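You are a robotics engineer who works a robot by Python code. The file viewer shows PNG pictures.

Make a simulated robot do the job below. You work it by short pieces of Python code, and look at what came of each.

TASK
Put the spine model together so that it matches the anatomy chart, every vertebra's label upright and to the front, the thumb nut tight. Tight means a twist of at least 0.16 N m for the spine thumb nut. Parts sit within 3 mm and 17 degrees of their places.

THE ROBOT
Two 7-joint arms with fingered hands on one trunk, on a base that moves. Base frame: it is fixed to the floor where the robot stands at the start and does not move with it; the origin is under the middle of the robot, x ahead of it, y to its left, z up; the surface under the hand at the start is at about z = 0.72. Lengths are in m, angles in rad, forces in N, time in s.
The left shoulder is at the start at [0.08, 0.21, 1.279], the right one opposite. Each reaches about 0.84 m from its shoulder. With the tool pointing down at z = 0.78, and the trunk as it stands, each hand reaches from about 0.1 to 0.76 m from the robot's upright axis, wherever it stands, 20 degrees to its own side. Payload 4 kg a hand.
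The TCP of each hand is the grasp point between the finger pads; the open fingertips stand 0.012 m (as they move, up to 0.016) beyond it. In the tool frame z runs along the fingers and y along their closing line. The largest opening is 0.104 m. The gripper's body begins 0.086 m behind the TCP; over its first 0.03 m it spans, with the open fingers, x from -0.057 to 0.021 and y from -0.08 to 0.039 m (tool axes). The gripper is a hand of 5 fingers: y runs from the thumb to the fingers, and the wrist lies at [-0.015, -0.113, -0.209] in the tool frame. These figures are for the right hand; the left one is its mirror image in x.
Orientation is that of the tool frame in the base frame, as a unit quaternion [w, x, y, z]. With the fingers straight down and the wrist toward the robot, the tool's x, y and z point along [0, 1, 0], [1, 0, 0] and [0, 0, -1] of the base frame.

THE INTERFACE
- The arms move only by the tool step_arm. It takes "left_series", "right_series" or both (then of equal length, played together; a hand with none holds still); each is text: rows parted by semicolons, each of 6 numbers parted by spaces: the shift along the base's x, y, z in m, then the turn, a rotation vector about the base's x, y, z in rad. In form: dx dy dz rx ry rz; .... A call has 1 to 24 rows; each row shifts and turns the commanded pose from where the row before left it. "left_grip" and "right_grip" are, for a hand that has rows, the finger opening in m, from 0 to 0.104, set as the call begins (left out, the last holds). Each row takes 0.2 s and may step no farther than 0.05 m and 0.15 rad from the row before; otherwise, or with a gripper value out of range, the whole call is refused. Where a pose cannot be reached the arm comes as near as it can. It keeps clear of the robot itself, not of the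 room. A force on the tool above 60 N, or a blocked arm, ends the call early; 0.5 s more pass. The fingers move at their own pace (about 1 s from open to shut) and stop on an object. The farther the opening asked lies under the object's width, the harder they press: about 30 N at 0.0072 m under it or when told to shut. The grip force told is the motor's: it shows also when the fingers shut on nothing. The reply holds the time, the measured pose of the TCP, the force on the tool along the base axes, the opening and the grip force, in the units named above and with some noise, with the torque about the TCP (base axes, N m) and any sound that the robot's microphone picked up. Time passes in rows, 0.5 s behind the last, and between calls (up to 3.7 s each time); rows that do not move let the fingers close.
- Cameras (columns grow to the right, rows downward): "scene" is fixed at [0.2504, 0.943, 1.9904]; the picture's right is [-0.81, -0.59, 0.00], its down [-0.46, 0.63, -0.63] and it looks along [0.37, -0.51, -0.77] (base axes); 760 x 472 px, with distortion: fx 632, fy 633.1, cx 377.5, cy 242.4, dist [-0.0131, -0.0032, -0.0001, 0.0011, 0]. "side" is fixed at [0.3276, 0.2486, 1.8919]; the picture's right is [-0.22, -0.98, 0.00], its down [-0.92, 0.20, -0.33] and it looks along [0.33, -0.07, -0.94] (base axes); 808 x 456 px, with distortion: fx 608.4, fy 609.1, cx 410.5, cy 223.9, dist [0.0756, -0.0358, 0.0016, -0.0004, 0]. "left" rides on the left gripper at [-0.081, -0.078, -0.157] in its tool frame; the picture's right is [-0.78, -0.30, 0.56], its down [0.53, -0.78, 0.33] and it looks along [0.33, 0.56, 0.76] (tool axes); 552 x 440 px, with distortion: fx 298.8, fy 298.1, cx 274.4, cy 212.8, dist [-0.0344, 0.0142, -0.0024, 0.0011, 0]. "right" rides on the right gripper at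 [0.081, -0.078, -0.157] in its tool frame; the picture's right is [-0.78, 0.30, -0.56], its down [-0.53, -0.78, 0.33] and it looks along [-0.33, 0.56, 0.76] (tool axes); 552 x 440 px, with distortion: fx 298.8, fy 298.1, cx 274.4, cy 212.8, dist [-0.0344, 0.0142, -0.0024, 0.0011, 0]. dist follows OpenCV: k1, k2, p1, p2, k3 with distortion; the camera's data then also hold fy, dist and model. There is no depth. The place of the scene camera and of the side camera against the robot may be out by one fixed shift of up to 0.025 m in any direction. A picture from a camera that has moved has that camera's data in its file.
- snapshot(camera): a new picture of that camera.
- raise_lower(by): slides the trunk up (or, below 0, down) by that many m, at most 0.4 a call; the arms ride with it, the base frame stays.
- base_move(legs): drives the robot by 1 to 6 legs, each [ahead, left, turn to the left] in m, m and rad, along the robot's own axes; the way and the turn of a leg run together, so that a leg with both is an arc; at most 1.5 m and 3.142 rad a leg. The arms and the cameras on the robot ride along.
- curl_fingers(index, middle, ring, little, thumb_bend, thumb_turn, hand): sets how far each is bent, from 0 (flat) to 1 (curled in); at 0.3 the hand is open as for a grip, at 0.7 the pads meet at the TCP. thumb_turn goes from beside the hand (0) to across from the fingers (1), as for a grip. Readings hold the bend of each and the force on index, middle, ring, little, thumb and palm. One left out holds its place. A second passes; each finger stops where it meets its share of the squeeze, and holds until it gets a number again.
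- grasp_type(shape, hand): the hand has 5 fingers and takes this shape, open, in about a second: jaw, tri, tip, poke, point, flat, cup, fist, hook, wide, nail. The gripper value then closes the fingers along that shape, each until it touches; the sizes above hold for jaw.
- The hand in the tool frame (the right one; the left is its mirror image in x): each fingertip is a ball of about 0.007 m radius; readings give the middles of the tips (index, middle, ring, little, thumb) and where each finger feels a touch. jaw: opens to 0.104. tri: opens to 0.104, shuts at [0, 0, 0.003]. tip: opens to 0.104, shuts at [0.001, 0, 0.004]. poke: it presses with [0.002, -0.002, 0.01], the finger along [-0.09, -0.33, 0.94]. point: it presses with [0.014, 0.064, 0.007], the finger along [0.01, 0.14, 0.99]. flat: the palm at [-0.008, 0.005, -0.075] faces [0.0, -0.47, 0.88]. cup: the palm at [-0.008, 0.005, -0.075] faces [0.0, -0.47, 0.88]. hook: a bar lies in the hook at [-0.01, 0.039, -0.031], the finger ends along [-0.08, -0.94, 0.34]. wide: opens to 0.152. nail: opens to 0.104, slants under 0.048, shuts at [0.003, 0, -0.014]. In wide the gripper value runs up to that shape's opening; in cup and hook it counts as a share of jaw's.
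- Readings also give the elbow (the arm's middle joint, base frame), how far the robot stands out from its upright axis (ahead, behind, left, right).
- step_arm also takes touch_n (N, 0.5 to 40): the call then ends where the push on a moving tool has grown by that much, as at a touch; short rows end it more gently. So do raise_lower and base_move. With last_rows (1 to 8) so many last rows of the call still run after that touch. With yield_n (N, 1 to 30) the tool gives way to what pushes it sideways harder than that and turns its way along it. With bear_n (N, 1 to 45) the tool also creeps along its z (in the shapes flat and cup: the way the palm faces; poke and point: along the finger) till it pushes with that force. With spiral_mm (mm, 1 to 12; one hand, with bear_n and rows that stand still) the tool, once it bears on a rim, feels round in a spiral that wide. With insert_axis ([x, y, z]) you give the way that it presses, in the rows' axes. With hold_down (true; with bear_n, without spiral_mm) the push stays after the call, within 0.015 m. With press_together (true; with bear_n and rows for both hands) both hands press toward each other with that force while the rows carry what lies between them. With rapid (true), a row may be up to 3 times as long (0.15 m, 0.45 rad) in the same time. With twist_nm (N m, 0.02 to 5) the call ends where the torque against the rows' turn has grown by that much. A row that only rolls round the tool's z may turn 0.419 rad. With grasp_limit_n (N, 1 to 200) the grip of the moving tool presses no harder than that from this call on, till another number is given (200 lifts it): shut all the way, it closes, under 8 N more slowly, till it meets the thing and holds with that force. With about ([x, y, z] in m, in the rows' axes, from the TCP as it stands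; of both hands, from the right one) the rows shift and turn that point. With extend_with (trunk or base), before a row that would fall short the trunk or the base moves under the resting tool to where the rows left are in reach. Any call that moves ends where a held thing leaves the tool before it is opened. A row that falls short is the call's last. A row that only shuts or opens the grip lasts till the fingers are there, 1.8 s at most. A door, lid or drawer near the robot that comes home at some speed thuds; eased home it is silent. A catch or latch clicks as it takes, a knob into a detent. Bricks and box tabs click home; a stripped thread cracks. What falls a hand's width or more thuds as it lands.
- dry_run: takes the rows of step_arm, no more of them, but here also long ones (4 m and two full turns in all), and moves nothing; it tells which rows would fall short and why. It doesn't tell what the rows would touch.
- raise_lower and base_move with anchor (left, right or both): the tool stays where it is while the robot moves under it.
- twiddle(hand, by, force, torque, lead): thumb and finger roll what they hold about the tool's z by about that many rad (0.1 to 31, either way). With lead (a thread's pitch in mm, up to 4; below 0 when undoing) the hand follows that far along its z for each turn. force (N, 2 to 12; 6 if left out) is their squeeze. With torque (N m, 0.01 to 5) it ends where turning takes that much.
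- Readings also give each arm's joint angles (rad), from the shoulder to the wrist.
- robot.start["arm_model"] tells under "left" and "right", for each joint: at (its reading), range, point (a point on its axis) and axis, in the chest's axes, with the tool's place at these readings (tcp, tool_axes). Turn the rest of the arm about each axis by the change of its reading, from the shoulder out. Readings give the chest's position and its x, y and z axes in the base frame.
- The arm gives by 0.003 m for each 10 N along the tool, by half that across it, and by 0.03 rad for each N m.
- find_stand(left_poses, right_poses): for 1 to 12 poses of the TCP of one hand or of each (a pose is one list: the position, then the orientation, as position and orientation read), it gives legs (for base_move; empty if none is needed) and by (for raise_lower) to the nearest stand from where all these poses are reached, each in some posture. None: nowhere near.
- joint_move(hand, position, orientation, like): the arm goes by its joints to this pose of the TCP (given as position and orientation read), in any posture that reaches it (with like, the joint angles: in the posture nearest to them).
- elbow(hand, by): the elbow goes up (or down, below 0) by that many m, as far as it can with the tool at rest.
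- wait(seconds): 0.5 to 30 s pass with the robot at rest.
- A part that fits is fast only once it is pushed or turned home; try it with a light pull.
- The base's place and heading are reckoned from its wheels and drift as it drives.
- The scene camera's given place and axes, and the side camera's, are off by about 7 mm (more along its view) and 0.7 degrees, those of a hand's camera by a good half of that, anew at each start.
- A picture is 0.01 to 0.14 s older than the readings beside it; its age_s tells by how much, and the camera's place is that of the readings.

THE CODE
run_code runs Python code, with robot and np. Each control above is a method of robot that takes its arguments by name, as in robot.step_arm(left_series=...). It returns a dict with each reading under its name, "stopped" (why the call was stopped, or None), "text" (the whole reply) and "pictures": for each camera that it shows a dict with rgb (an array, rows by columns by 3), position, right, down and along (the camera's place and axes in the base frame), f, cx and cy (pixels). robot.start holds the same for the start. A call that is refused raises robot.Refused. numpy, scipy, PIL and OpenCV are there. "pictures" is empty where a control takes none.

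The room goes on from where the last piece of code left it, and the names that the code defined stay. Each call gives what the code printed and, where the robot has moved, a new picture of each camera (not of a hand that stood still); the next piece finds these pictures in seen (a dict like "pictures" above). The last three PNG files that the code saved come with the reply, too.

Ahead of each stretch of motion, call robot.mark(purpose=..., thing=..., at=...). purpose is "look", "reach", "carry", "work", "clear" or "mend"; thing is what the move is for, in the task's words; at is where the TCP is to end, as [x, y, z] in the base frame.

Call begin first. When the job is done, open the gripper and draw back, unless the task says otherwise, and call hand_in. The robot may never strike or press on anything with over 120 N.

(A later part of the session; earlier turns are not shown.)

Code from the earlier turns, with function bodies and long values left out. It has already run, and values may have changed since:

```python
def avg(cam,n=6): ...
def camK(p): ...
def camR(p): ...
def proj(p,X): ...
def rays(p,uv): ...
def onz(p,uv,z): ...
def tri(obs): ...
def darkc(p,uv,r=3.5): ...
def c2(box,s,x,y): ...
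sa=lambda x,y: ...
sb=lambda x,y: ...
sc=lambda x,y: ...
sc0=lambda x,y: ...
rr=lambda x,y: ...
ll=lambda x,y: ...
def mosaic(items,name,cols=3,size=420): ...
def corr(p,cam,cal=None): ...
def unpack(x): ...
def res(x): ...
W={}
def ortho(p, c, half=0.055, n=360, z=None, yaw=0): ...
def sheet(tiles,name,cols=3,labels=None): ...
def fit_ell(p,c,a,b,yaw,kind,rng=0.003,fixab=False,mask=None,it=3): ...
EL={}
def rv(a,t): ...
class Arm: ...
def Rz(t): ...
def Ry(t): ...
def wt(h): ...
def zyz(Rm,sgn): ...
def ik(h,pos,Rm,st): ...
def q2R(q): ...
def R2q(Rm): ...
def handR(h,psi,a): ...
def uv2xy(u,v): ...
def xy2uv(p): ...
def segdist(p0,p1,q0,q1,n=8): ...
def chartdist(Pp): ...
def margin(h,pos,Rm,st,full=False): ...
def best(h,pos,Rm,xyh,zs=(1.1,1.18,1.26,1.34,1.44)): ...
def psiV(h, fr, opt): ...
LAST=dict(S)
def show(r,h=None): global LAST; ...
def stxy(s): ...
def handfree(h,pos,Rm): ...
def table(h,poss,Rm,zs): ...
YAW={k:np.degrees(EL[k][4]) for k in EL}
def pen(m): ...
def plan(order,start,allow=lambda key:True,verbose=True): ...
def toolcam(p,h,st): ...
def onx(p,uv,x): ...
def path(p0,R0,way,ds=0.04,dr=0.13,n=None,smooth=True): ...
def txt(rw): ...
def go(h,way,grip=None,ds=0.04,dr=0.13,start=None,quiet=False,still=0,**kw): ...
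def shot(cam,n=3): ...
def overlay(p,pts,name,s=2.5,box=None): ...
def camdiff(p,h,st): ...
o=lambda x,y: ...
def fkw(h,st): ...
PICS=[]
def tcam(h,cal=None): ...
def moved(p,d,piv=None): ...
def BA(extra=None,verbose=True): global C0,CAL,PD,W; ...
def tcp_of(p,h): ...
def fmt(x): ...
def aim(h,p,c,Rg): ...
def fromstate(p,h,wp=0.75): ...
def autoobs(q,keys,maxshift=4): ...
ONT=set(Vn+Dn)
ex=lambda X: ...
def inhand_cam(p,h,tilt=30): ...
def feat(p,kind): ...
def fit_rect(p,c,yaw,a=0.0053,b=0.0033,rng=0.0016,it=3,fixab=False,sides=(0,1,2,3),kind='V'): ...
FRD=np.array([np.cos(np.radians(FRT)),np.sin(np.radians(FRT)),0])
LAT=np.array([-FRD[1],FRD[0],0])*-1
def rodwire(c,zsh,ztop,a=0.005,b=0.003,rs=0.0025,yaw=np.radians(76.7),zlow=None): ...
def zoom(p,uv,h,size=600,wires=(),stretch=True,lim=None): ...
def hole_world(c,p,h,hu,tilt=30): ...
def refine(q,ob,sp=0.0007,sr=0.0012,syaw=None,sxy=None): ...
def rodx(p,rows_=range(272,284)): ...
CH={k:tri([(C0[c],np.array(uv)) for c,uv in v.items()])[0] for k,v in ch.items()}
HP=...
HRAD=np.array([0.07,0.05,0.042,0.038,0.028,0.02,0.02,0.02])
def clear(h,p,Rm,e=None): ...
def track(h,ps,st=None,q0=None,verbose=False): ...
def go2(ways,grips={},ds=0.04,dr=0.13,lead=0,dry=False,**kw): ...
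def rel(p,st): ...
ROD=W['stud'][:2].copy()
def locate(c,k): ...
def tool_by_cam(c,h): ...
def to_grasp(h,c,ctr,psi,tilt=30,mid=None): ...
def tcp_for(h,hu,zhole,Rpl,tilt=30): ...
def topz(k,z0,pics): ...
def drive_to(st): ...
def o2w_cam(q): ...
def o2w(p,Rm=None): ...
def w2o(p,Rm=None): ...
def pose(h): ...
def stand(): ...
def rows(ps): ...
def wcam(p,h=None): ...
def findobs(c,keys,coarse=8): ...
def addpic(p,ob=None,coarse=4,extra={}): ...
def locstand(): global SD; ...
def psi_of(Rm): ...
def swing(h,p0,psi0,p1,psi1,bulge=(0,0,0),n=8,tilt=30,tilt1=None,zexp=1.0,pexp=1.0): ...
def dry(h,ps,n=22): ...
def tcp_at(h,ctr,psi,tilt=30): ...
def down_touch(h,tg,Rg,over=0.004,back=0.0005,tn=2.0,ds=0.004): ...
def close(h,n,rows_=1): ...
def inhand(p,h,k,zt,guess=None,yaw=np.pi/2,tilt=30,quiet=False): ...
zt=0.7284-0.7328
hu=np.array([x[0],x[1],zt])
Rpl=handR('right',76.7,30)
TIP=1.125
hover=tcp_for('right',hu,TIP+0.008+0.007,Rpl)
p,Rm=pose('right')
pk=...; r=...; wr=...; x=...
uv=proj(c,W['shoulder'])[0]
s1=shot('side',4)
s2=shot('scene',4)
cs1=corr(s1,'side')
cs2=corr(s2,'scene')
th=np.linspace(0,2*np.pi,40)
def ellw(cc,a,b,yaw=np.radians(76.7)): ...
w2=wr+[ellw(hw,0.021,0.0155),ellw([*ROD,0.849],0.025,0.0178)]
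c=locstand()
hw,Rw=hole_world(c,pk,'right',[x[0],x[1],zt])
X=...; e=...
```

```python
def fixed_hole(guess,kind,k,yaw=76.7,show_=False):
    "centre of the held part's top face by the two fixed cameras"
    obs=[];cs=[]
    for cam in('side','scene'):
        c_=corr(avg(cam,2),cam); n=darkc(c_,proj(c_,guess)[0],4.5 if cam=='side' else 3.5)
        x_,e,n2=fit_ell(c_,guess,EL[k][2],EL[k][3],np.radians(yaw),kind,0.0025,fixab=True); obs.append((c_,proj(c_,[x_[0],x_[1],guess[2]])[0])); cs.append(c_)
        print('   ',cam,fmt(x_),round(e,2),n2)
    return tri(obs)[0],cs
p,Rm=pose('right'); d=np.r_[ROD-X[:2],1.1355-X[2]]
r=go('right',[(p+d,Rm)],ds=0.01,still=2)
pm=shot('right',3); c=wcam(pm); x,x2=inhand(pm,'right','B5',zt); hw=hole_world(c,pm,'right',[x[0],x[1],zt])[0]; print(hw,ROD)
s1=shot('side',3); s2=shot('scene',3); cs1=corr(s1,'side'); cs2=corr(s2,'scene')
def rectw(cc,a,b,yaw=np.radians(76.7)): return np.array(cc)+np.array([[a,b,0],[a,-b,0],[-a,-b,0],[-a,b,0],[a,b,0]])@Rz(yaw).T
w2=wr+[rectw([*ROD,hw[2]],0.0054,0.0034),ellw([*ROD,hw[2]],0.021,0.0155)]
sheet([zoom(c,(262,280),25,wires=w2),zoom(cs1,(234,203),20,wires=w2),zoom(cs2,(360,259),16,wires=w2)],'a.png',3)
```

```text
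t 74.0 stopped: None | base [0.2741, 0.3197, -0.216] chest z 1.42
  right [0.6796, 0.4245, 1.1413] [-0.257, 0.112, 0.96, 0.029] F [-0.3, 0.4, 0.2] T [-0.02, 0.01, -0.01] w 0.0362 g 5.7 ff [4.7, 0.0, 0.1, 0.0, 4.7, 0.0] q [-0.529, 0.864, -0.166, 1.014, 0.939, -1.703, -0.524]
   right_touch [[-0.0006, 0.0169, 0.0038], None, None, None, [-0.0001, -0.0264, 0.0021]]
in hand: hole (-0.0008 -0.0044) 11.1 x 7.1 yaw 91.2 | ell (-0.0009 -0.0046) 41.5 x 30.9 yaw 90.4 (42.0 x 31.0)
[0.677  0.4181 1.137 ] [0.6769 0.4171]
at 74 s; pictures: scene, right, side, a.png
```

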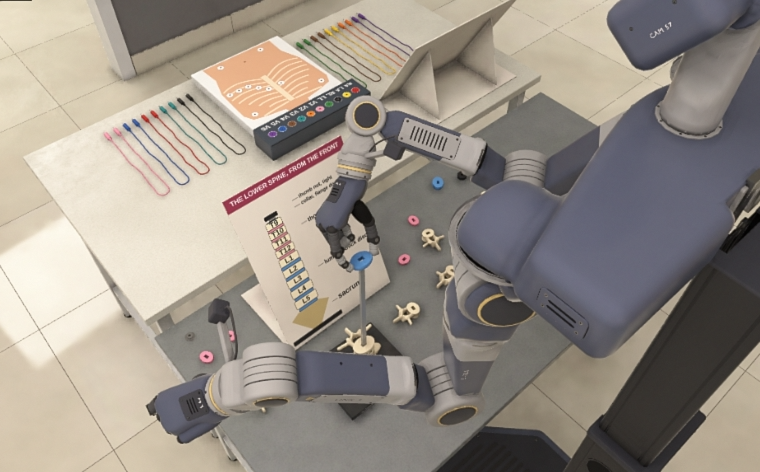

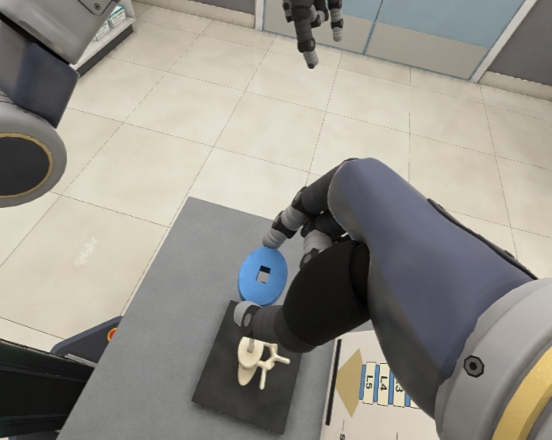

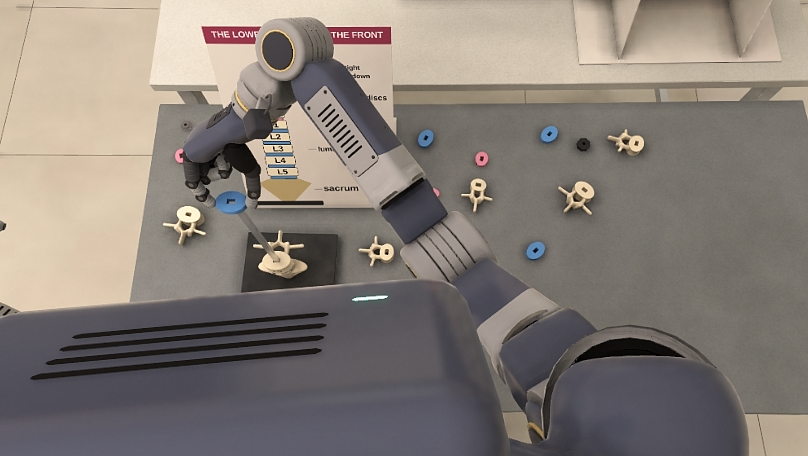

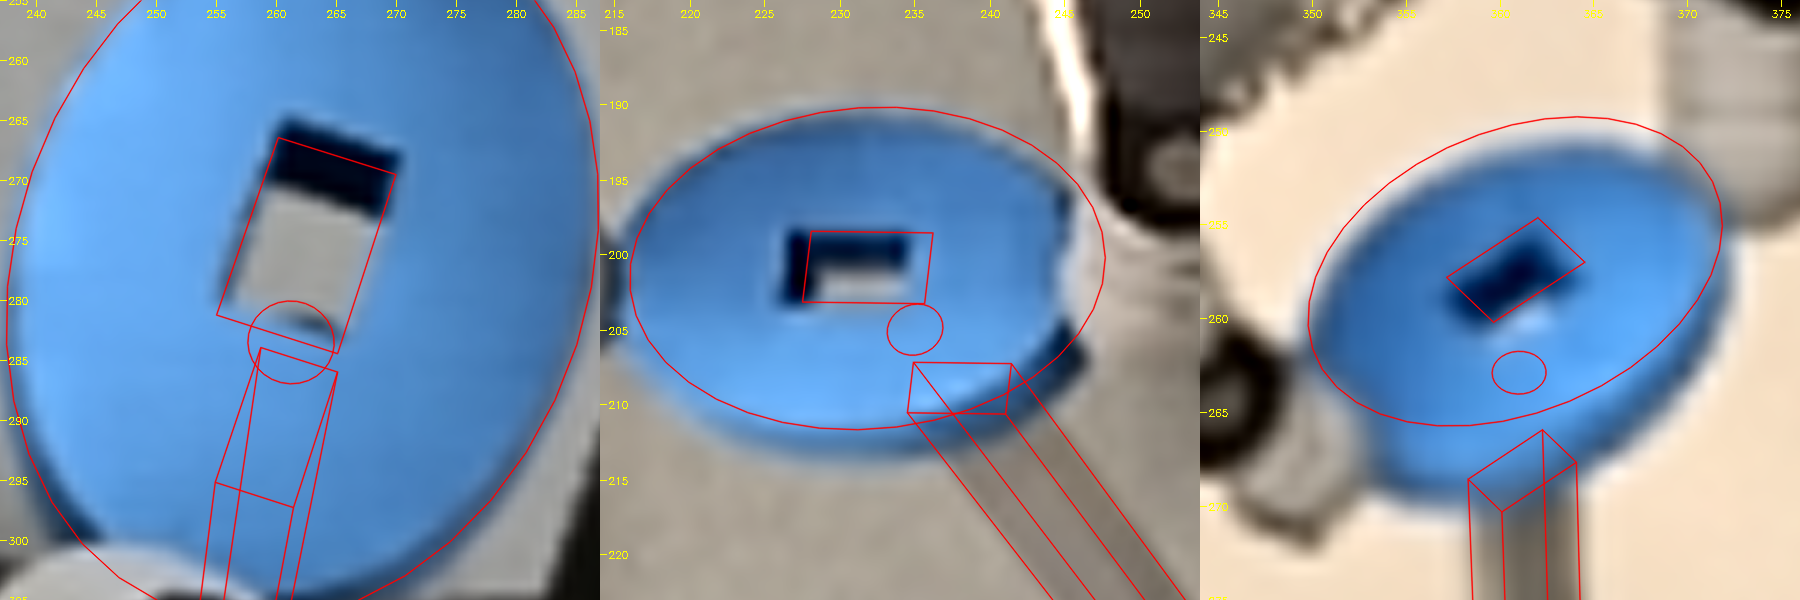

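```python
X,e=tri([(cs1,np.array([230.5,200.9])),(cs2,np.array([360.8,258.0]))]); print('fixed',X,e,(X[:2]-ROD)@np.array([-FRD[:2],LAT[:2]]).T)
d=-FRD*0.0009-LAT*0.0014
p,Rm=pose('right')
r=go('right',[(p+d+[0,0,-0.002],Rm),(p+d+[0,0,-0.042],Rm)],ds=0.004,touch_n=3.0)
pn=shot('right',3); c=wcam(pn); print(hole_world(c,pn,'right',[x[0],x[1],zt])[0],ROD)
sheet([zoom(c,(262,275),35,wires=wr)],'a.png',1)
```

```text
fixed [0.6762 0.4186 1.1379] [array([0.1 , 0.35]), array([-0.21, -0.18])] [-0.001   0.0013]
t 76.6 stopped: None | base [0.2741, 0.3197, -0.216] chest z 1.42
  right [0.679, 0.424, 1.0998] [-0.257, 0.111, 0.96, 0.029] F [0.1, -0.2, -0.3] T [0.0, 0.0, 0.02] w 0.0362 g 5.7 ff [4.7, 0.0, 0.0, 0.0, 4.5, 0.0] q [-0.524, 0.815, -0.171, 0.949, 0.929, -1.634, -0.611]
   right_touch [[-0.0002, 0.0172, 0.0034], None, None, None, [-0.0003, -0.0256, 0.0022]]
[0.6766 0.4173 1.0952] [0.6769 0.4171]
at 77 s; pictures: scene, right, side, a.png
```

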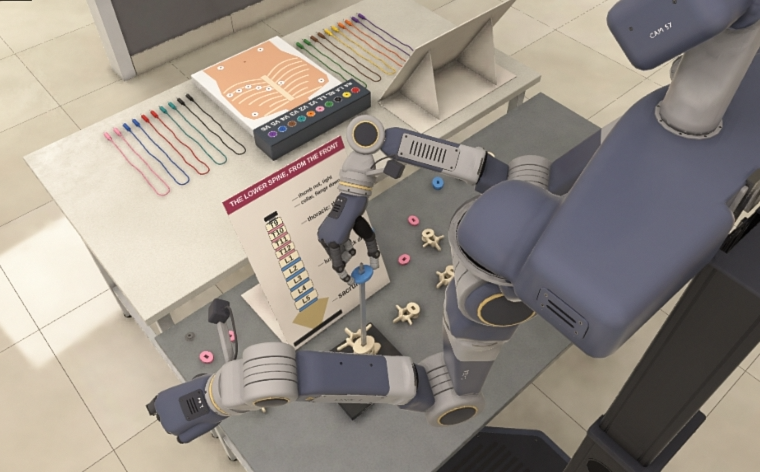

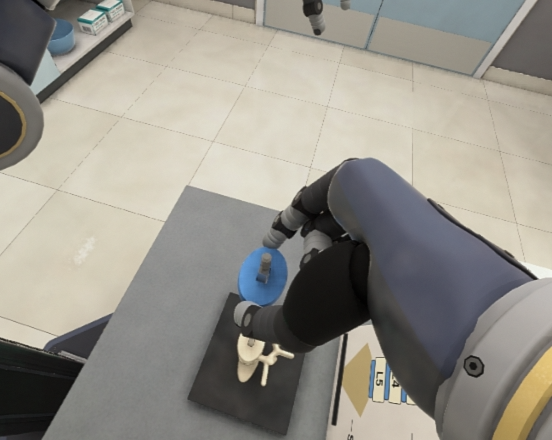

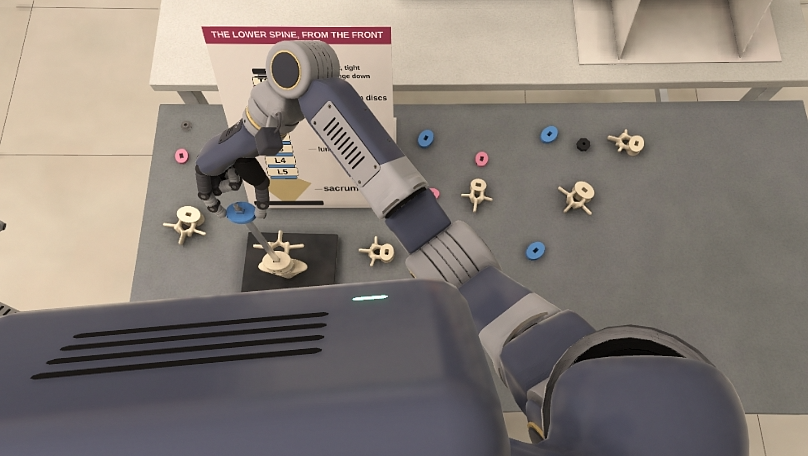

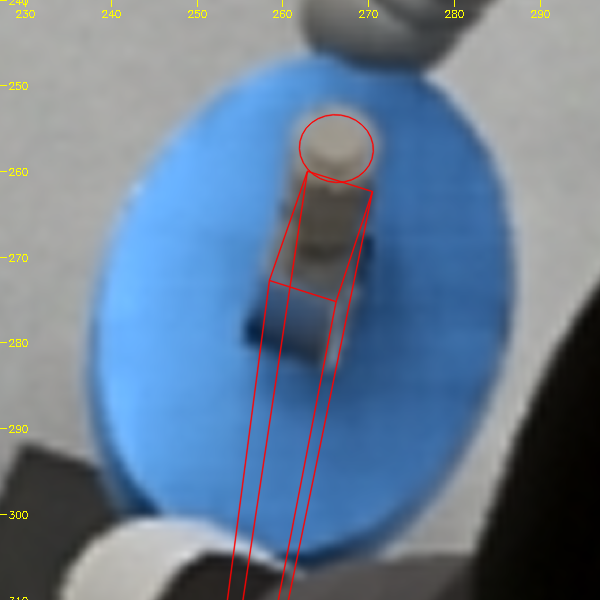

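```python
def rundown(h,ztop_now,ztop_seat,gap=0.005,tn=3.0):
    p,Rm=pose(h); dz=ztop_seat-ztop_now; print('clearance at the seat',clear(h,p+[0,0,dz],Rm,o2w(LAST[h+'_elbow'])+[0,0,dz]),'chest then',LAST['chest position'][2]+dz)
    r=robot.raise_lower(by=float(dz+gap)); show(r,h)
    if r['stopped']: return r
    r=robot.raise_lower(by=-gap-0.005,touch_n=tn); show(r,h); print('top of part at',ztop_now+r[h+'_position'][2]-p[2],'expected',ztop_seat); return r
r=rundown('right',1.0952,0.8575)
```

```text
clearance at the seat [0.0151 0.0922 0.1398] chest then 1.1823000000000001
t 80.0 stopped: None | base [0.2741, 0.3197, -0.216] chest z 1.1876
  right [0.68, 0.4229, 0.8678] [-0.257, 0.111, 0.96, 0.029] F [-0.5, 1.6, 0.6] T [0.01, 0.01, 0.02] w 0.0371 g 5.3 ff [5.1, 0.1, 0.1, 0.0, 4.4, 0.1] q [-0.532, 0.815, -0.155, 0.949, 0.918, -1.637, -0.614]
   right_touch [[-0.0011, 0.0169, 0.0034], None, None, None, [-0.001, -0.026, 0.0015]]
t 81.1 stopped: the force on the tool changed by as much as was asked; the commanded pose is now the measured one | base [0.2741, 0.3197, -0.216] chest z 1.1853
  right [0.6802, 0.4227, 0.8634] [-0.257, 0.112, 0.96, 0.029] F [0.1, 0.7, 0.5] T [0.03, -0.01, 0.0] w 0.0381 g 5.6 ff [6.3, 0.0, 0.0, 0.0, 4.9, 0.0] q [-0.532, 0.813, -0.152, 0.949, 0.915, -1.637, -0.616]
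   right_touch [[0.0001, 0.0172, 0.002], None, None, None, [-0.0013, -0.0264, 0.0028]]
top of part at 0.8587999999999998 expected 0.8575
at 81 s; pictures: scene, right, left, side
```

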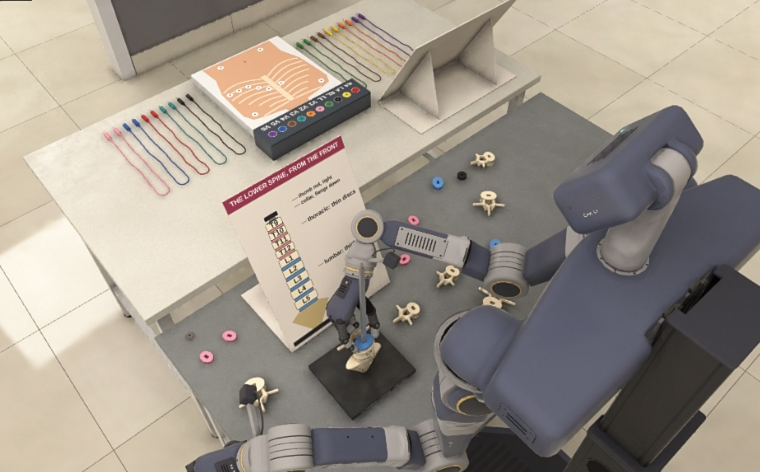

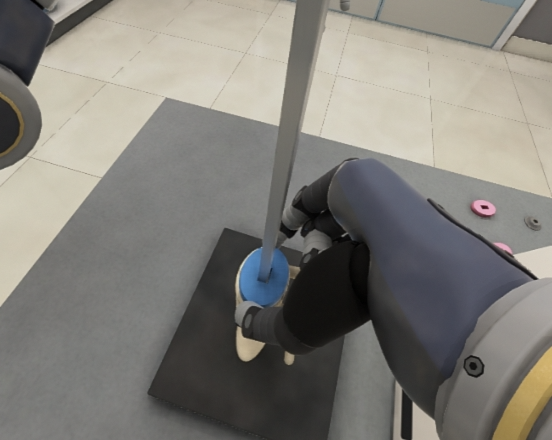

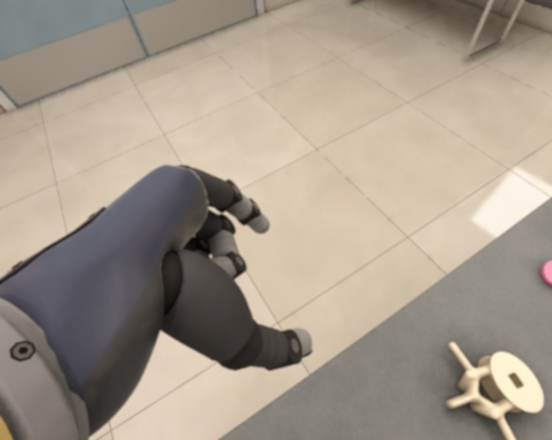

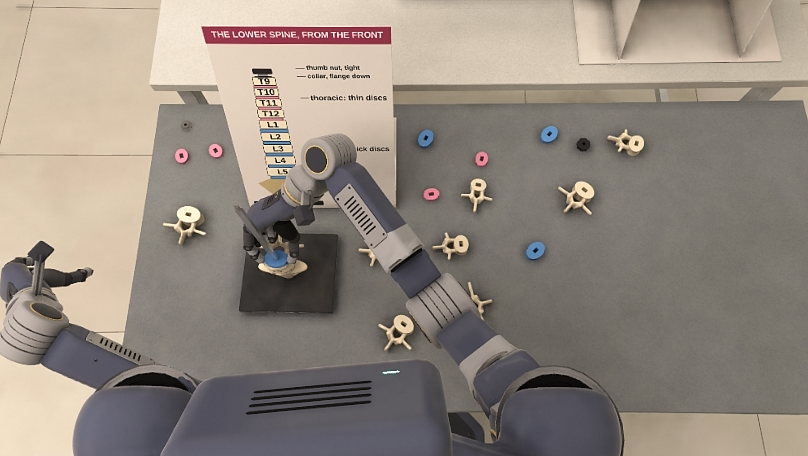

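```python
po=shot('right',5); sheet([zoom(po,(533,222),16),zoom(po,(483,208),16)],'a.png',2)
p,Rm=pose('right'); e=p-FRD*0.03+[0,0,0.018]
tg4,Rg4=tcp_at('right',[*W['B4'][:2],0.80],YAW['B4'])
wayR=[(e,Rm),(e-LAT*0.08+[0,0,0.005],Rm)]+swing('right',e-LAT*0.08+[0,0,0.005],76.7,tg4,YAW['B4'])
tgL,RgL=tcp_at('left',[*W['V1'][:2],W['V1'][2]-0.011],63.2)
wayL=[(tgL+[-0.01,0.015,0.075],RgL),(tgL+[0,0,0.036],RgL)]
go2({'left':wayL,'right':wayR},dry=True,ds=0.045)
st=stand(); q0=track('left',path(*pose('left'),wayL+[(tgL,RgL)])[1:])[1]
for zc in(1.40,1.44):
    dz=zc-st[3]; way=swing('left',tgL+[0,0,dz],63.2,np.r_[ROD,1.15],-103.3,zexp=2.5); ps=path(tgL+[0,0,dz],RgL,way,0.045)
    print(zc,len(ps),track('left',ps[1:],(*st[:3],zc),q0,verbose=zc==1.44)); print(dry('left',[pose('left')]+[(p-[0,0,dz],Rm) for p,Rm in ps]))
```

```text
left 21 ('margin 0.65 jump 0.19', array([-0.22,  0.09,  0.63,  1.63, -0.34, -0.95,  1.16]), 'rod,chart,table', array([0.063, 0.087, 0.05 ]))
right 21 ('margin 0.24 jump 0.68', array([ 1.55, -0.33, -0.85,  1.97,  0.18, -1.06,  0.16]), 'rod,chart,table', array([0.023, 0.055, 0.081]))
every row is in reach
left fingertips at the last pose, as now bent (base frame): [[0.865, 0.637, 0.769], [0.816, 0.61, 0.809], [0.798, 0.616, 0.807], [0.785, 0.62, 0.808], [0.827, 0.561, 0.77]]
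right fingertips at the last pose, as now bent (base frame): [[0.642, -0.093, 0.8], [0.596, -0.091, 0.849], [0.58, -0.099, 0.847], [0.568, -0.104, 0.845], [0.614, -0.048, 0.801]]
1.4 24 ('margin 0.00 jump 0.22', array([ 0.84,  0.97, -1.09,  1.42,  1.73, -1.97, -0.77]), 'rod,chart,table', array([0.03 , 0.08 , 0.248]))
left hand would fall short: row 16, 17, 18, 19, 20, 21 (row 16: the arm would meet the other arm; short by 0.008 m and 0.07 rad; another posture of the arm reaches the last pose; with extend_with the robot looks for a place from which the rows are in reach)
[0.854 0.575 1.007] [ 0.35  0.07 -0.    1.57 -0.24 -0.87  1.1 ] [0.4  0.51 1.14] [0.072 0.15  0.284]
[0.862 0.552 1.022] [ 0.35  0.1  -0.    1.59 -0.13 -0.9   0.94] [0.41 0.51 1.14] [0.078 0.144 0.3  ]
[0.868 0.53  1.037] [ 0.34  0.13 -0.    1.61 -0.02 -0.94  0.79] [0.41 0.51 1.14] [0.082 0.129 0.315]
[0.87  0.508 1.05 ] [ 0.33  0.16 -0.    1.63  0.09 -0.98  0.65] [0.42 0.51 1.14] [0.086 0.111 0.328]
[0.87  0.486 1.063] [ 0.32  0.19 -0.    1.64  0.18 -1.04  0.52] [0.43 0.51 1.14] [0.09  0.097 0.341]
[0.868 0.465 1.074] [ 0.32  0.22 -0.    1.65  0.27 -1.1   0.4 ] [0.44 0.51 1.14] [0.092 0.088 0.352]
[0.863 0.446 1.085] [ 0.31  0.25 -0.    1.65  0.35 -1.17  0.29] [0.45 0.51 1.14] [0.093 0.086 0.363]
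[0.856 0.427 1.094] [ 0.3   0.28 -0.    1.65  0.43 -1.24  0.19] [0.46 0.51 1.15] [0.093 0.09  0.366]
[0.848 0.411 1.103] [ 0.29  0.31 -0.    1.64  0.5  -1.31  0.1 ] [0.47 0.51 1.15] [0.094 0.096 0.368]
[0.837 0.396 1.111] [ 0.29  0.33 -0.    1.63  0.56 -1.38  0.01] [0.48 0.51 1.15] [0.095 0.104 0.37 ]
[0.825 0.383 1.118] [ 0.28  0.36 -0.    1.62  0.62 -1.46 -0.07] [0.48 0.51 1.15] [0.094 0.114 0.373]
[0.813 0.373 1.124] [ 0.27  0.39 -0.    1.61  0.68 -1.53 -0.15] [0.49 0.51 1.15] [0.086 0.126 0.375]
[0.798 0.365 1.129] [ 0.27  0.42 -0.    1.59  0.73 -1.61 -0.22] [0.5  0.51 1.16] [0.078 0.139 0.378]
[0.784 0.359 1.134] [ 0.26  0.44 -0.    1.58  0.77 -1.69 -0.3 ] [0.51 0.51 1.16] [0.07  0.153 0.38 ]
[0.769 0.357 1.138] [ 0.26  0.46 -0.    1.56  0.81 -1.77 -0.37] [0.51 0.51 1.16] [0.062 0.169 0.383]
[0.754 0.356 1.141] [ 0.25  0.49 -0.    1.54  0.85 -1.86 -0.44] [0.52 0.51 1.17] [0.054 0.179 0.386]
[0.74  0.358 1.144] [ 0.24  0.51 -0.    1.52  0.88 -1.94 -0.52] [0.52 0.51 1.17] [0.046 0.19  0.388]
[0.727 0.363 1.146] [ 0.33  0.53 -0.13  1.5   0.97 -1.98 -0.56] [0.53 0.52 1.17] [0.039 0.201 0.392]
[0.714 0.37  1.148] [ 0.49  0.57 -0.38  1.47  1.11 -1.98 -0.59] [0.54 0.55 1.18] [0.034 0.212 0.398]
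[0.702 0.379 1.149] [ 0.62  0.63 -0.59  1.45  1.25 -1.98 -0.63] [0.54 0.58 1.19] [0.031 0.223 0.409]
[0.693 0.391 1.149] [ 0.71  0.71 -0.77  1.42  1.37 -1.98 -0.69] [0.55 0.61 1.2 ] [0.031 0.233 0.423]
[0.685 0.404 1.15 ] [ 0.78  0.79 -0.93  1.4   1.49 -1.98 -0.77] [0.56 0.63 1.22] [0.034 0.241 0.427]
[0.677 0.417 1.15 ] [ 0.83  0.87 -1.07  1.38  1.6  -1.97 -0.86] [0.57 0.65 1.24] [0.039 0.24  0.428]
1.44 24 ('margin 0.02 jump 0.24', array([ 0.83,  0.87, -1.07,  1.38,  1.6 , -1.97, -0.86]), 'rod,chart,table', array([0.031, 0.086, 0.284]))
every row is in reach
at 81 s; pictures: scene, side, a.png
```

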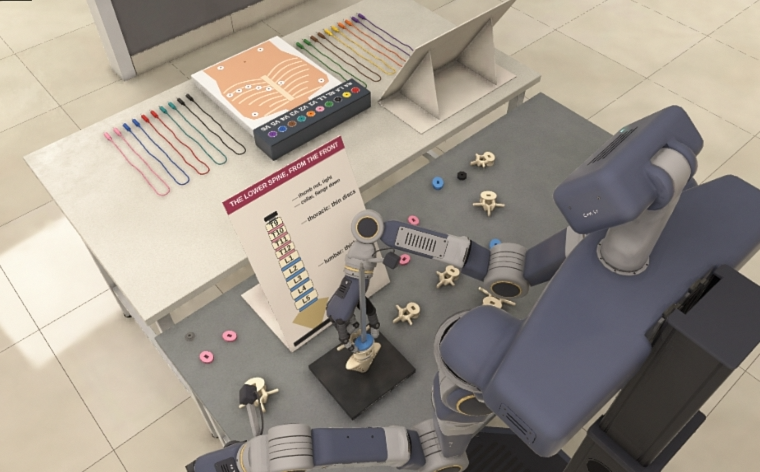

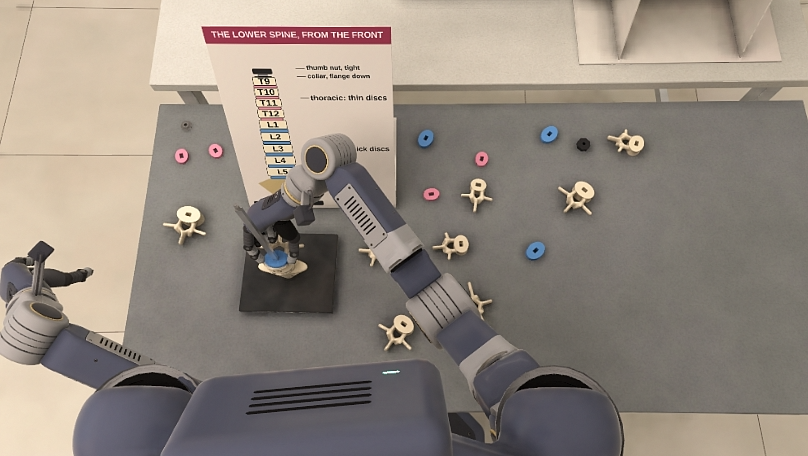

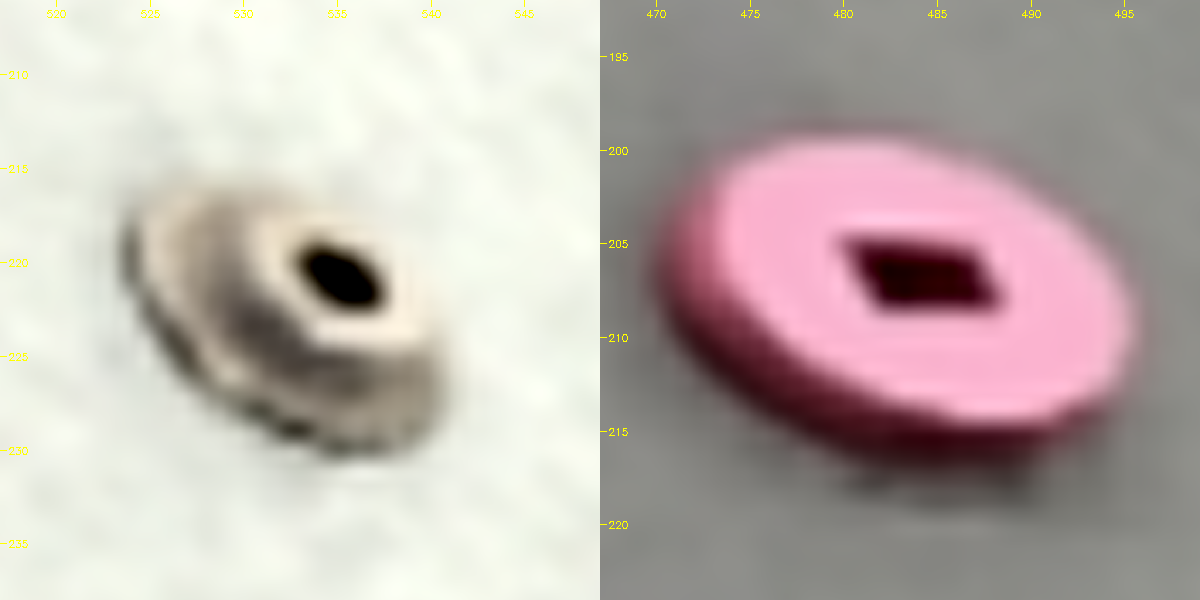

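```python
for psi in(-38.9,-30,-20,51.1,141.1):
  for tilt in (30,36):
    tg,Rg=tcp_at('right',[*W['B2'][:2],0.7304],psi,tilt)
    out=[]
    for zc in(1.15,1.21):
        m=margin('right',tg,Rg,(*st[:3],zc),True); out.append((round(m[0],2),m[1].round(2)) if m!=-1 else None)
    pts=tg+HP['right']@Rg.T
    print(psi,tilt,'chart gaps',(chartdist(pts)-HRAD).round(3),'raised',(chartdist(pts+[0,0,0.1])-HRAD).min().round(3),out)
print(CH)
```

```text
-38.9 30 chart gaps [0.07  0.066 0.084 0.12  0.012 0.055 0.167 0.093] raised 0.035 [(np.float64(0.69), array([ 0.37,  1.15, -1.84,  0.94,  0.56, -0.54,  1.88])), (np.float64(0.47), array([ 0.27,  1.06, -1.89,  0.72,  0.49, -0.39,  1.99]))]
-38.9 36 chart gaps [0.084 0.077 0.091 0.124 0.03  0.071 0.168 0.094] raised 0.051 [(np.float64(0.7), array([ 0.42,  1.13, -1.86,  0.95,  0.45, -0.43,  2.03])), (np.float64(0.47), array([ 0.32,  1.01, -1.85,  0.72,  0.3 , -0.3 ,  2.14]))]
-30 30 chart gaps [0.086 0.08  0.094 0.126 0.024 0.069 0.168 0.096] raised 0.044 [(np.float64(0.64), array([ 0.39,  1.18, -1.88,  0.89,  0.81, -0.38,  1.58])), (np.float64(0.41), array([ 0.29,  1.06, -1.87,  0.66,  0.82, -0.25,  1.53]))]
-30 36 chart gaps [0.101 0.093 0.102 0.13  0.043 0.086 0.169 0.097] raised 0.061 [(np.float64(0.64), array([ 0.43,  1.16, -1.9 ,  0.89,  0.8 , -0.26,  1.62])), (np.float64(0.39), array([ 0.32,  1.03, -1.88,  0.64,  0.9 , -0.12,  1.49]))]
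-20 30 chart gaps [0.102 0.096 0.105 0.132 0.038 0.084 0.168 0.1  ] raised 0.055 [(np.float64(0.55), array([ 0.39,  1.18, -1.86,  0.8 ,  1.4 , -0.3 ,  0.85])), (np.float64(0.3), array([ 0.27,  1.06, -1.84,  0.55,  1.83, -0.21,  0.37]))]
-20 36 chart gaps [0.119 0.109 0.114 0.137 0.057 0.101 0.169 0.101] raised 0.071 [(np.float64(0.52), array([ 0.42,  1.15, -1.86,  0.77,  1.8 , -0.23,  0.49])), (np.float64(0.25), array([ 0.28,  1.05, -1.9 ,  0.5 ,  2.6 , -0.21, -0.29]))]
51.1 30 chart gaps [0.174 0.16  0.148 0.142 0.116 0.156 0.141 0.141] raised 0.1 [None, None]
51.1 36 chart gaps [0.191 0.174 0.158 0.15  0.129 0.171 0.144 0.143] raised 0.102 [None, None]
141.1 30 chart gaps [0.132 0.126 0.111 0.089 0.128 0.143 0.085 0.158] raised 0.046 [None, None]
141.1 36 chart gaps [0.145 0.135 0.118 0.093 0.127 0.148 0.086 0.159] raised 0.046 [None, None]
{'tl': array([1.006 , 0.4375, 1.0852]), 'tr': array([0.9425, 0.1449, 1.0847]), 'bl': array([0.8415, 0.475 , 0.724 ]), 'br': array([0.7772, 0.1802, 0.7233])}
at 81 s; pictures: none, as the robot has not moved
```

```python
p,Rm=pose('right'); e=p-FRD*0.03+[0,0,0.018]
hov2,Rg2=tcp_at('right',[0.87,0.03,0.815],-30,34)
e2=e-LAT*0.09+[0,0,0.005]
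wayR=[(e2,Rm)]+swing('right',e2,76.7,hov2,-30,bulge=(-0.03,-0.06,0),tilt1=34)
ps=path(e,Rm,wayR,0.045); t=track('right',ps[1:]); print(len(ps),t)
print('tcp to chart',min(chartdist(p_[0]) for p_ in ps))
if t[3][1]>0.04:
    robot.mark(purpose='clear',thing='thick blue disc',at=list(e))
    r=go2({'right':[(p+[0,0,0.006]-FRD*0.004,Rm),(e,Rm)]},{'right':0.062},ds=0.02,lead=2)
    robot.mark(purpose='reach',thing='vertebra L4',at=list(tgL))
    r=go2({'left':wayL,'right':wayR},{'left':0.072},ds=0.045,dr=0.14)
    pp=shot('left',3); addpic(pp); c=locstand(); x,x2=locate(c,'V1')
    sheet([zoom(pp,(270,280),80)],'a.png',1)
```

```text
18 ('margin 0.21 jump 0.13', array([ 0.24,  0.53, -0.25,  1.21,  0.44, -0.93,  0.42]), 'rod,chart,table', array([0.022, 0.003, 0.095]))
tcp to chart 0.04453579233283956
at 81 s; pictures: none, as the robot has not moved
```

```python
def HR(psi,t=30): return handR('right',psi,t)
def HL(psi,t=30): return handR('left',psi,t)
wayR=[(e-LAT*0.07,Rm),([0.665,0.22,0.88],HR(66)),([0.70,0.10,0.865],HR(35)),([0.78,0.04,0.84],HR(0,32)),(hov2,Rg2)]
ps=path(e,Rm,wayR,0.045); t=track('right',ps[1:],verbose=True); print(len(ps),t)
print('tcp to chart',min(chartdist(p_[0]) for p_ in ps)); print(dry('right',[pose('right')]+ps))
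```

```text
[0.699 0.371 0.881] [-0.41  0.86 -0.18  0.93  0.95 -1.72 -0.66] [0.51 0.13 0.97] [0.022 0.073 0.159]
[0.689 0.329 0.881] [-0.27  0.79 -0.29  1.07  1.03 -1.77 -0.63] [0.5  0.1  0.96] [0.041 0.076 0.159]
[0.68  0.287 0.881] [-0.14  0.71 -0.31  1.2   1.05 -1.81 -0.61] [0.48 0.08 0.94] [0.079 0.088 0.158]
[0.672 0.246 0.88 ] [-0.01  0.65 -0.33  1.29  1.06 -1.85 -0.6 ] [0.47 0.06 0.94] [0.119 0.108 0.156]
[0.671 0.21  0.878] [ 0.1   0.61 -0.35  1.35  1.06 -1.87 -0.59] [0.45 0.04 0.93] [0.157 0.103 0.149]
[0.676 0.181 0.875] [ 0.21  0.58 -0.37  1.39  1.06 -1.84 -0.56] [0.44 0.03 0.92] [0.191 0.095 0.145]
[0.685 0.153 0.872] [ 0.3   0.56 -0.38  1.41  1.05 -1.81 -0.53] [0.43 0.02 0.92] [0.224 0.095 0.142]
[0.693 0.126 0.868] [ 0.38  0.55 -0.39  1.42  1.03 -1.77 -0.5 ] [0.42 0.01 0.92] [0.258 0.093 0.14 ]
[0.703 0.102 0.864] [ 0.44  0.54 -0.39  1.42  1.02 -1.72 -0.47] [0.41 0.01 0.92] [0.287 0.091 0.139]
[0.718 0.087 0.859] [ 0.48  0.53 -0.39  1.4   1.   -1.64 -0.42] [0.4  0.   0.92] [0.311 0.089 0.137]
[0.734 0.074 0.854] [ 0.49  0.53 -0.4   1.39  0.97 -1.56 -0.35] [0.4  0.   0.92] [0.333 0.09  0.132]
[0.751 0.062 0.849] [ 0.51  0.52 -0.4   1.38  0.94 -1.48 -0.28] [0.4  0.   0.92] [0.354 0.096 0.127]
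[0.767 0.05  0.844] [ 0.51  0.51 -0.4   1.37  0.9  -1.39 -0.2 ] [0.4  0.   0.91] [0.364 0.107 0.121]
[0.786 0.041 0.839] [ 0.5   0.51 -0.4   1.35  0.84 -1.3  -0.11] [0.4  0.01 0.91] [0.365 0.118 0.116]
[0.807 0.036 0.834] [ 0.47  0.51 -0.4   1.33  0.78 -1.2   0.  ] [0.4  0.01 0.91] [0.363 0.128 0.111]
[0.829 0.033 0.829] [ 0.43  0.51 -0.39  1.3   0.7  -1.09  0.14] [0.4  0.01 0.91] [0.36  0.123 0.106]
[0.851 0.03  0.823] [ 0.37  0.52 -0.39  1.26  0.59 -1.    0.29] [0.41 0.02 0.92] [0.359 0.116 0.1  ]
[0.873 0.026 0.818] [ 0.31  0.55 -0.37  1.21  0.47 -0.92  0.47] [0.42 0.02 0.92] [0.36  0.112 0.095]
19 ('margin 0.14 jump 0.18', array([ 0.31,  0.55, -0.37,  1.21,  0.47, -0.92,  0.47]), 'rod,chart,table', array([0.022, 0.073, 0.095]))
tcp to chart 0.13280601614355053
every row is in reach
at 81 s; pictures: scene, side
```

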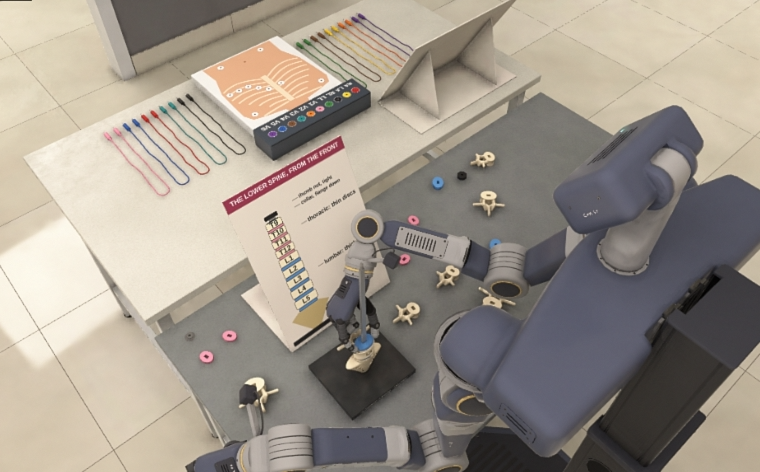

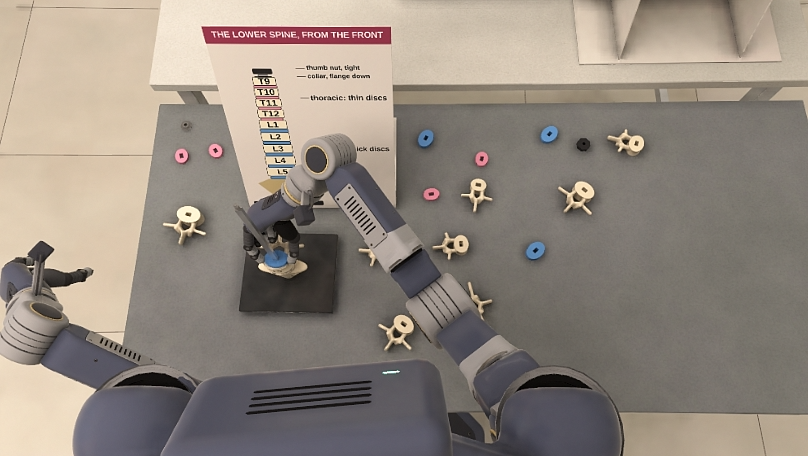

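```python
p,Rm=pose('right'); e=p-FRD*0.035+[0,0,0.018]; wayR[0]=(e-LAT*0.07,Rm)
robot.mark(purpose='clear',thing='thick blue disc',at=list(e))
r=go2({'right':[(p+[0,0,0.006]-FRD*0.004,Rm),(e,Rm)]},{'right':0.062},ds=0.02,lead=2)
if not r['stopped']:
    robot.mark(purpose='reach',thing='vertebra L4',at=list(tgL))
    r=go2({'left':wayL,'right':wayR},{'left':0.072},ds=0.045,dr=0.14)
    pp=shot('left',3); addpic(pp); c=locstand(); x,x2=locate(c,'V1')
    sheet([zoom(pp,(270,280),80)],'a.png',1)
```

```text
t 83.5 stopped: None | base [0.2741, 0.3197, -0.216] chest z 1.1852
  left [0.7372, 0.7712, 0.878] [0.252, 0.218, 0.941, -0.061] F [-0.6, -1.1, -0.4] T [-0.01, 0.06, 0.01] w 0.069 g 0.0 ff [0.0, 0.0, 0.1, 0.0, 0.1, 0.0] q [0.88, 0.171, 0.229, 1.93, 0.239, -1.339, 0.429]
  right [0.7135, 0.4152, 0.88] [-0.257, 0.111, 0.96, 0.029] F [0.2, -0.5, -0.2] T [0.05, 0.0, -0.02] w 0.0612 g 0.0 ff [0.0, 0.0, 0.1, 0.0, 0.0, 0.1] q [-0.513, 0.941, -0.141, 0.785, 0.923, -1.644, -0.674]
t 88.2 stopped: None | base [0.2741, 0.3197, -0.216] chest z 1.1847
  left [0.8459, 0.5998, 0.7713] [0.252, 0.222, 0.94, -0.06] F [0.5, -0.4, 0.6] T [-0.01, 0.01, 0.02] w 0.071 g 0.1 ff [0.0, 0.0, 0.1, 0.0, 0.0, 0.1] q [0.449, 0.061, -0.089, 1.655, -0.326, -0.967, 1.229]
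  right [0.8747, 0.0306, 0.8179] [-0.146, 0.827, 0.48, 0.253] F [0.7, 0.2, -0.5] T [-0.01, 0.0, 0.02] w 0.0614 g 0.0 ff [0.1, 0.0, 0.1, 0.0, 0.0, 0.0] q [-0.058, 0.517, 0.213, 1.236, 0.323, -0.997, 0.264]
drift [-0.0008 -0.0023 -0.0055] last pic [-0.      0.0002  0.      0.0001 -0.0001  0.0004] ['P1', 'P2', 'V1'] rms 0.55
V1 hole (0.8457 0.5928) 10.9 x 7.0 yaw 63.5 | ell (0.8457 0.5926) 48.1 x 34.8 yaw 63.6 map [0.8457 0.5928 0.7439]
at 88 s; pictures: scene, right, left, side, a.png
```

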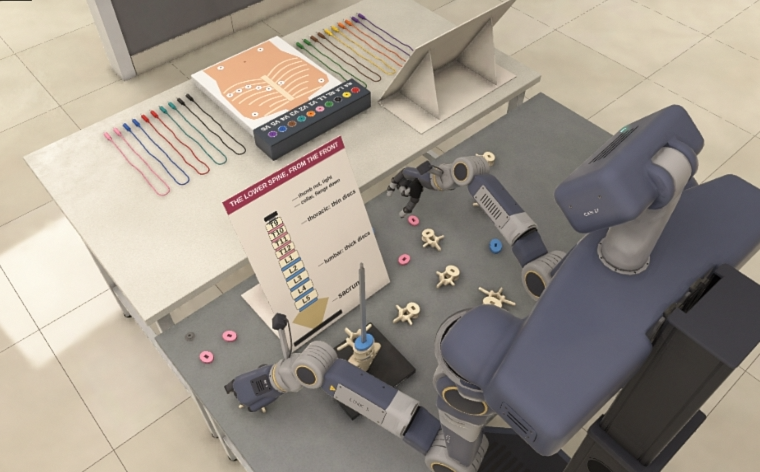

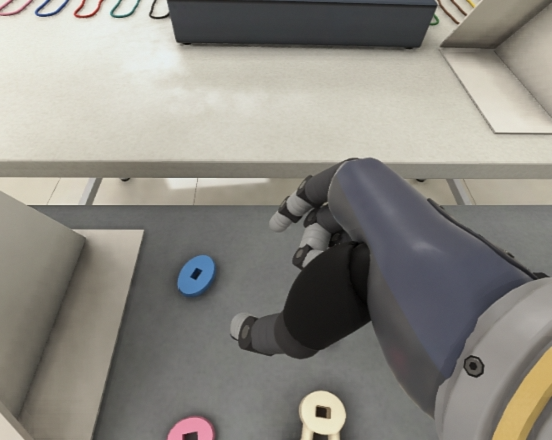

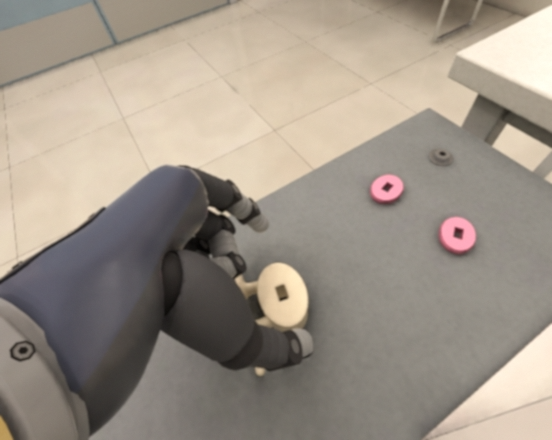

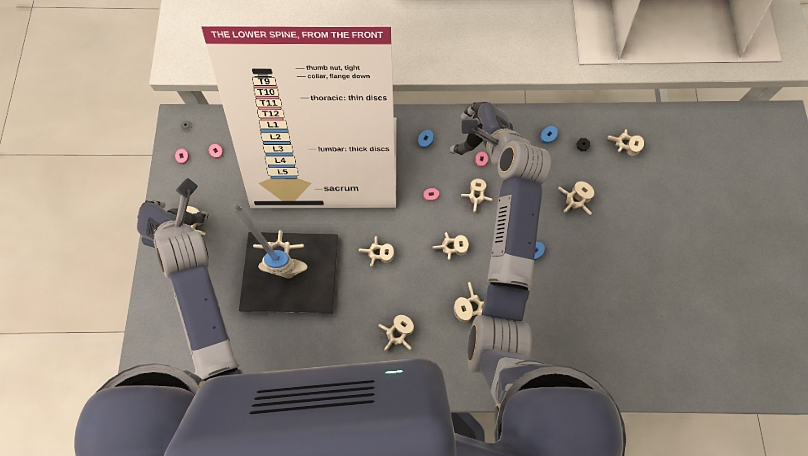

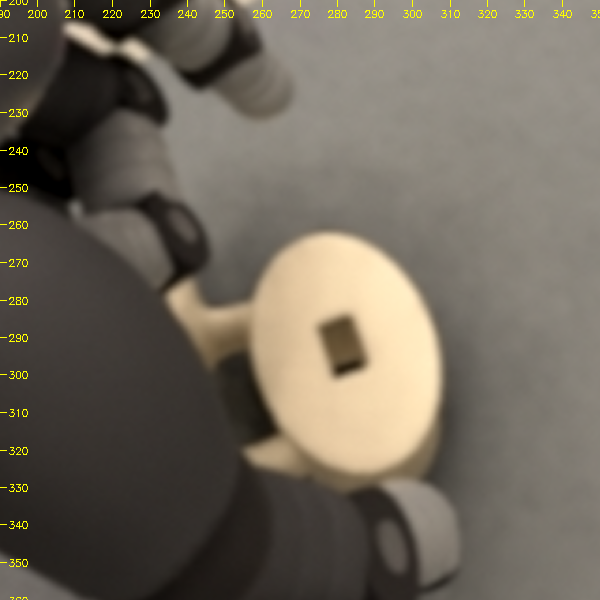

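```python
def vdown(h,c,k,x2,psi,depth=0.0095,tilt=30):
    tg,Rg=to_grasp(h,c,[x2[0],x2[1],W[k][2]-depth],psi,tilt); p0=pose(h)[0]
    r=go(h,[(np.r_[tg[:2],p0[2]-0.011],Rg),(tg,Rg)],ds=0.005,touch_n=2.5); print('target',tg,'at',pose(h)[0])
    p_=shot(h,2); zt=W[k][2]-r[h+'_position'][2]; x,x2=inhand(p_,h,k,zt,tilt=tilt); return r,p_,x
r,pq,x=vdown('left',c,'V1',x2,63.5)
if not r['stopped'] and abs(x[0]-0.002)<0.002:
    r=close('left',18,4); zt=W['V1'][2]-r['left_position'][2]; pr=shot('left',3); x,x2=inhand(pr,'left','V1',zt); print(zt)
    sheet([zoom(pq,(270,280),70),zoom(pr,(270,280),70)],'a.png',2)
```

```text
t 90.7 stopped: None | base [0.2741, 0.3197, -0.216] chest z 1.1847
  left [0.8433, 0.6006, 0.738] [0.252, 0.218, 0.941, -0.058] F [0.5, -0.1, 0.9] T [-0.02, 0.03, 0.01] w 0.071 g 0.0 ff [0.0, 0.0, 0.1, 0.0, 0.0, 0.0] q [0.445, 0.04, -0.086, 1.564, -0.365, -0.869, 1.285]
target [0.8463 0.5968 0.7373] at [0.8435 0.5974 0.738 ]
in hand: hole (0.0032 -0.0042) 10.9 x 6.8 yaw 90.3 | ell (0.0032 -0.0043) 48.0 x 34.5 yaw 89.9 (48.0 x 34.8)
t 92.9 stopped: None | base [0.2741, 0.3197, -0.216] chest z 1.1847
  left [0.8434, 0.6005, 0.7381] [0.252, 0.218, 0.941, -0.058] F [0.1, 0.4, -0.5] T [0.01, 0.0, 0.03] w 0.0391 g 17.8 ff [15.9, 0.0, 0.0, 0.1, 16.2, 0.0] q [0.445, 0.04, -0.086, 1.564, -0.365, -0.869, 1.285]
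   left_touch [[-0.0019, 0.0221, 0.0038], None, None, None, [-0.0012, -0.0248, 0.0033]]
in hand: hole (0.0039 -0.0021) 10.8 x 6.8 yaw 90.1 | ell (0.0040 -0.0022) 47.9 x 34.6 yaw 89.6 (48.0 x 34.8)
0.005792561788014572
at 93 s; pictures: scene, left, side, a.png
```

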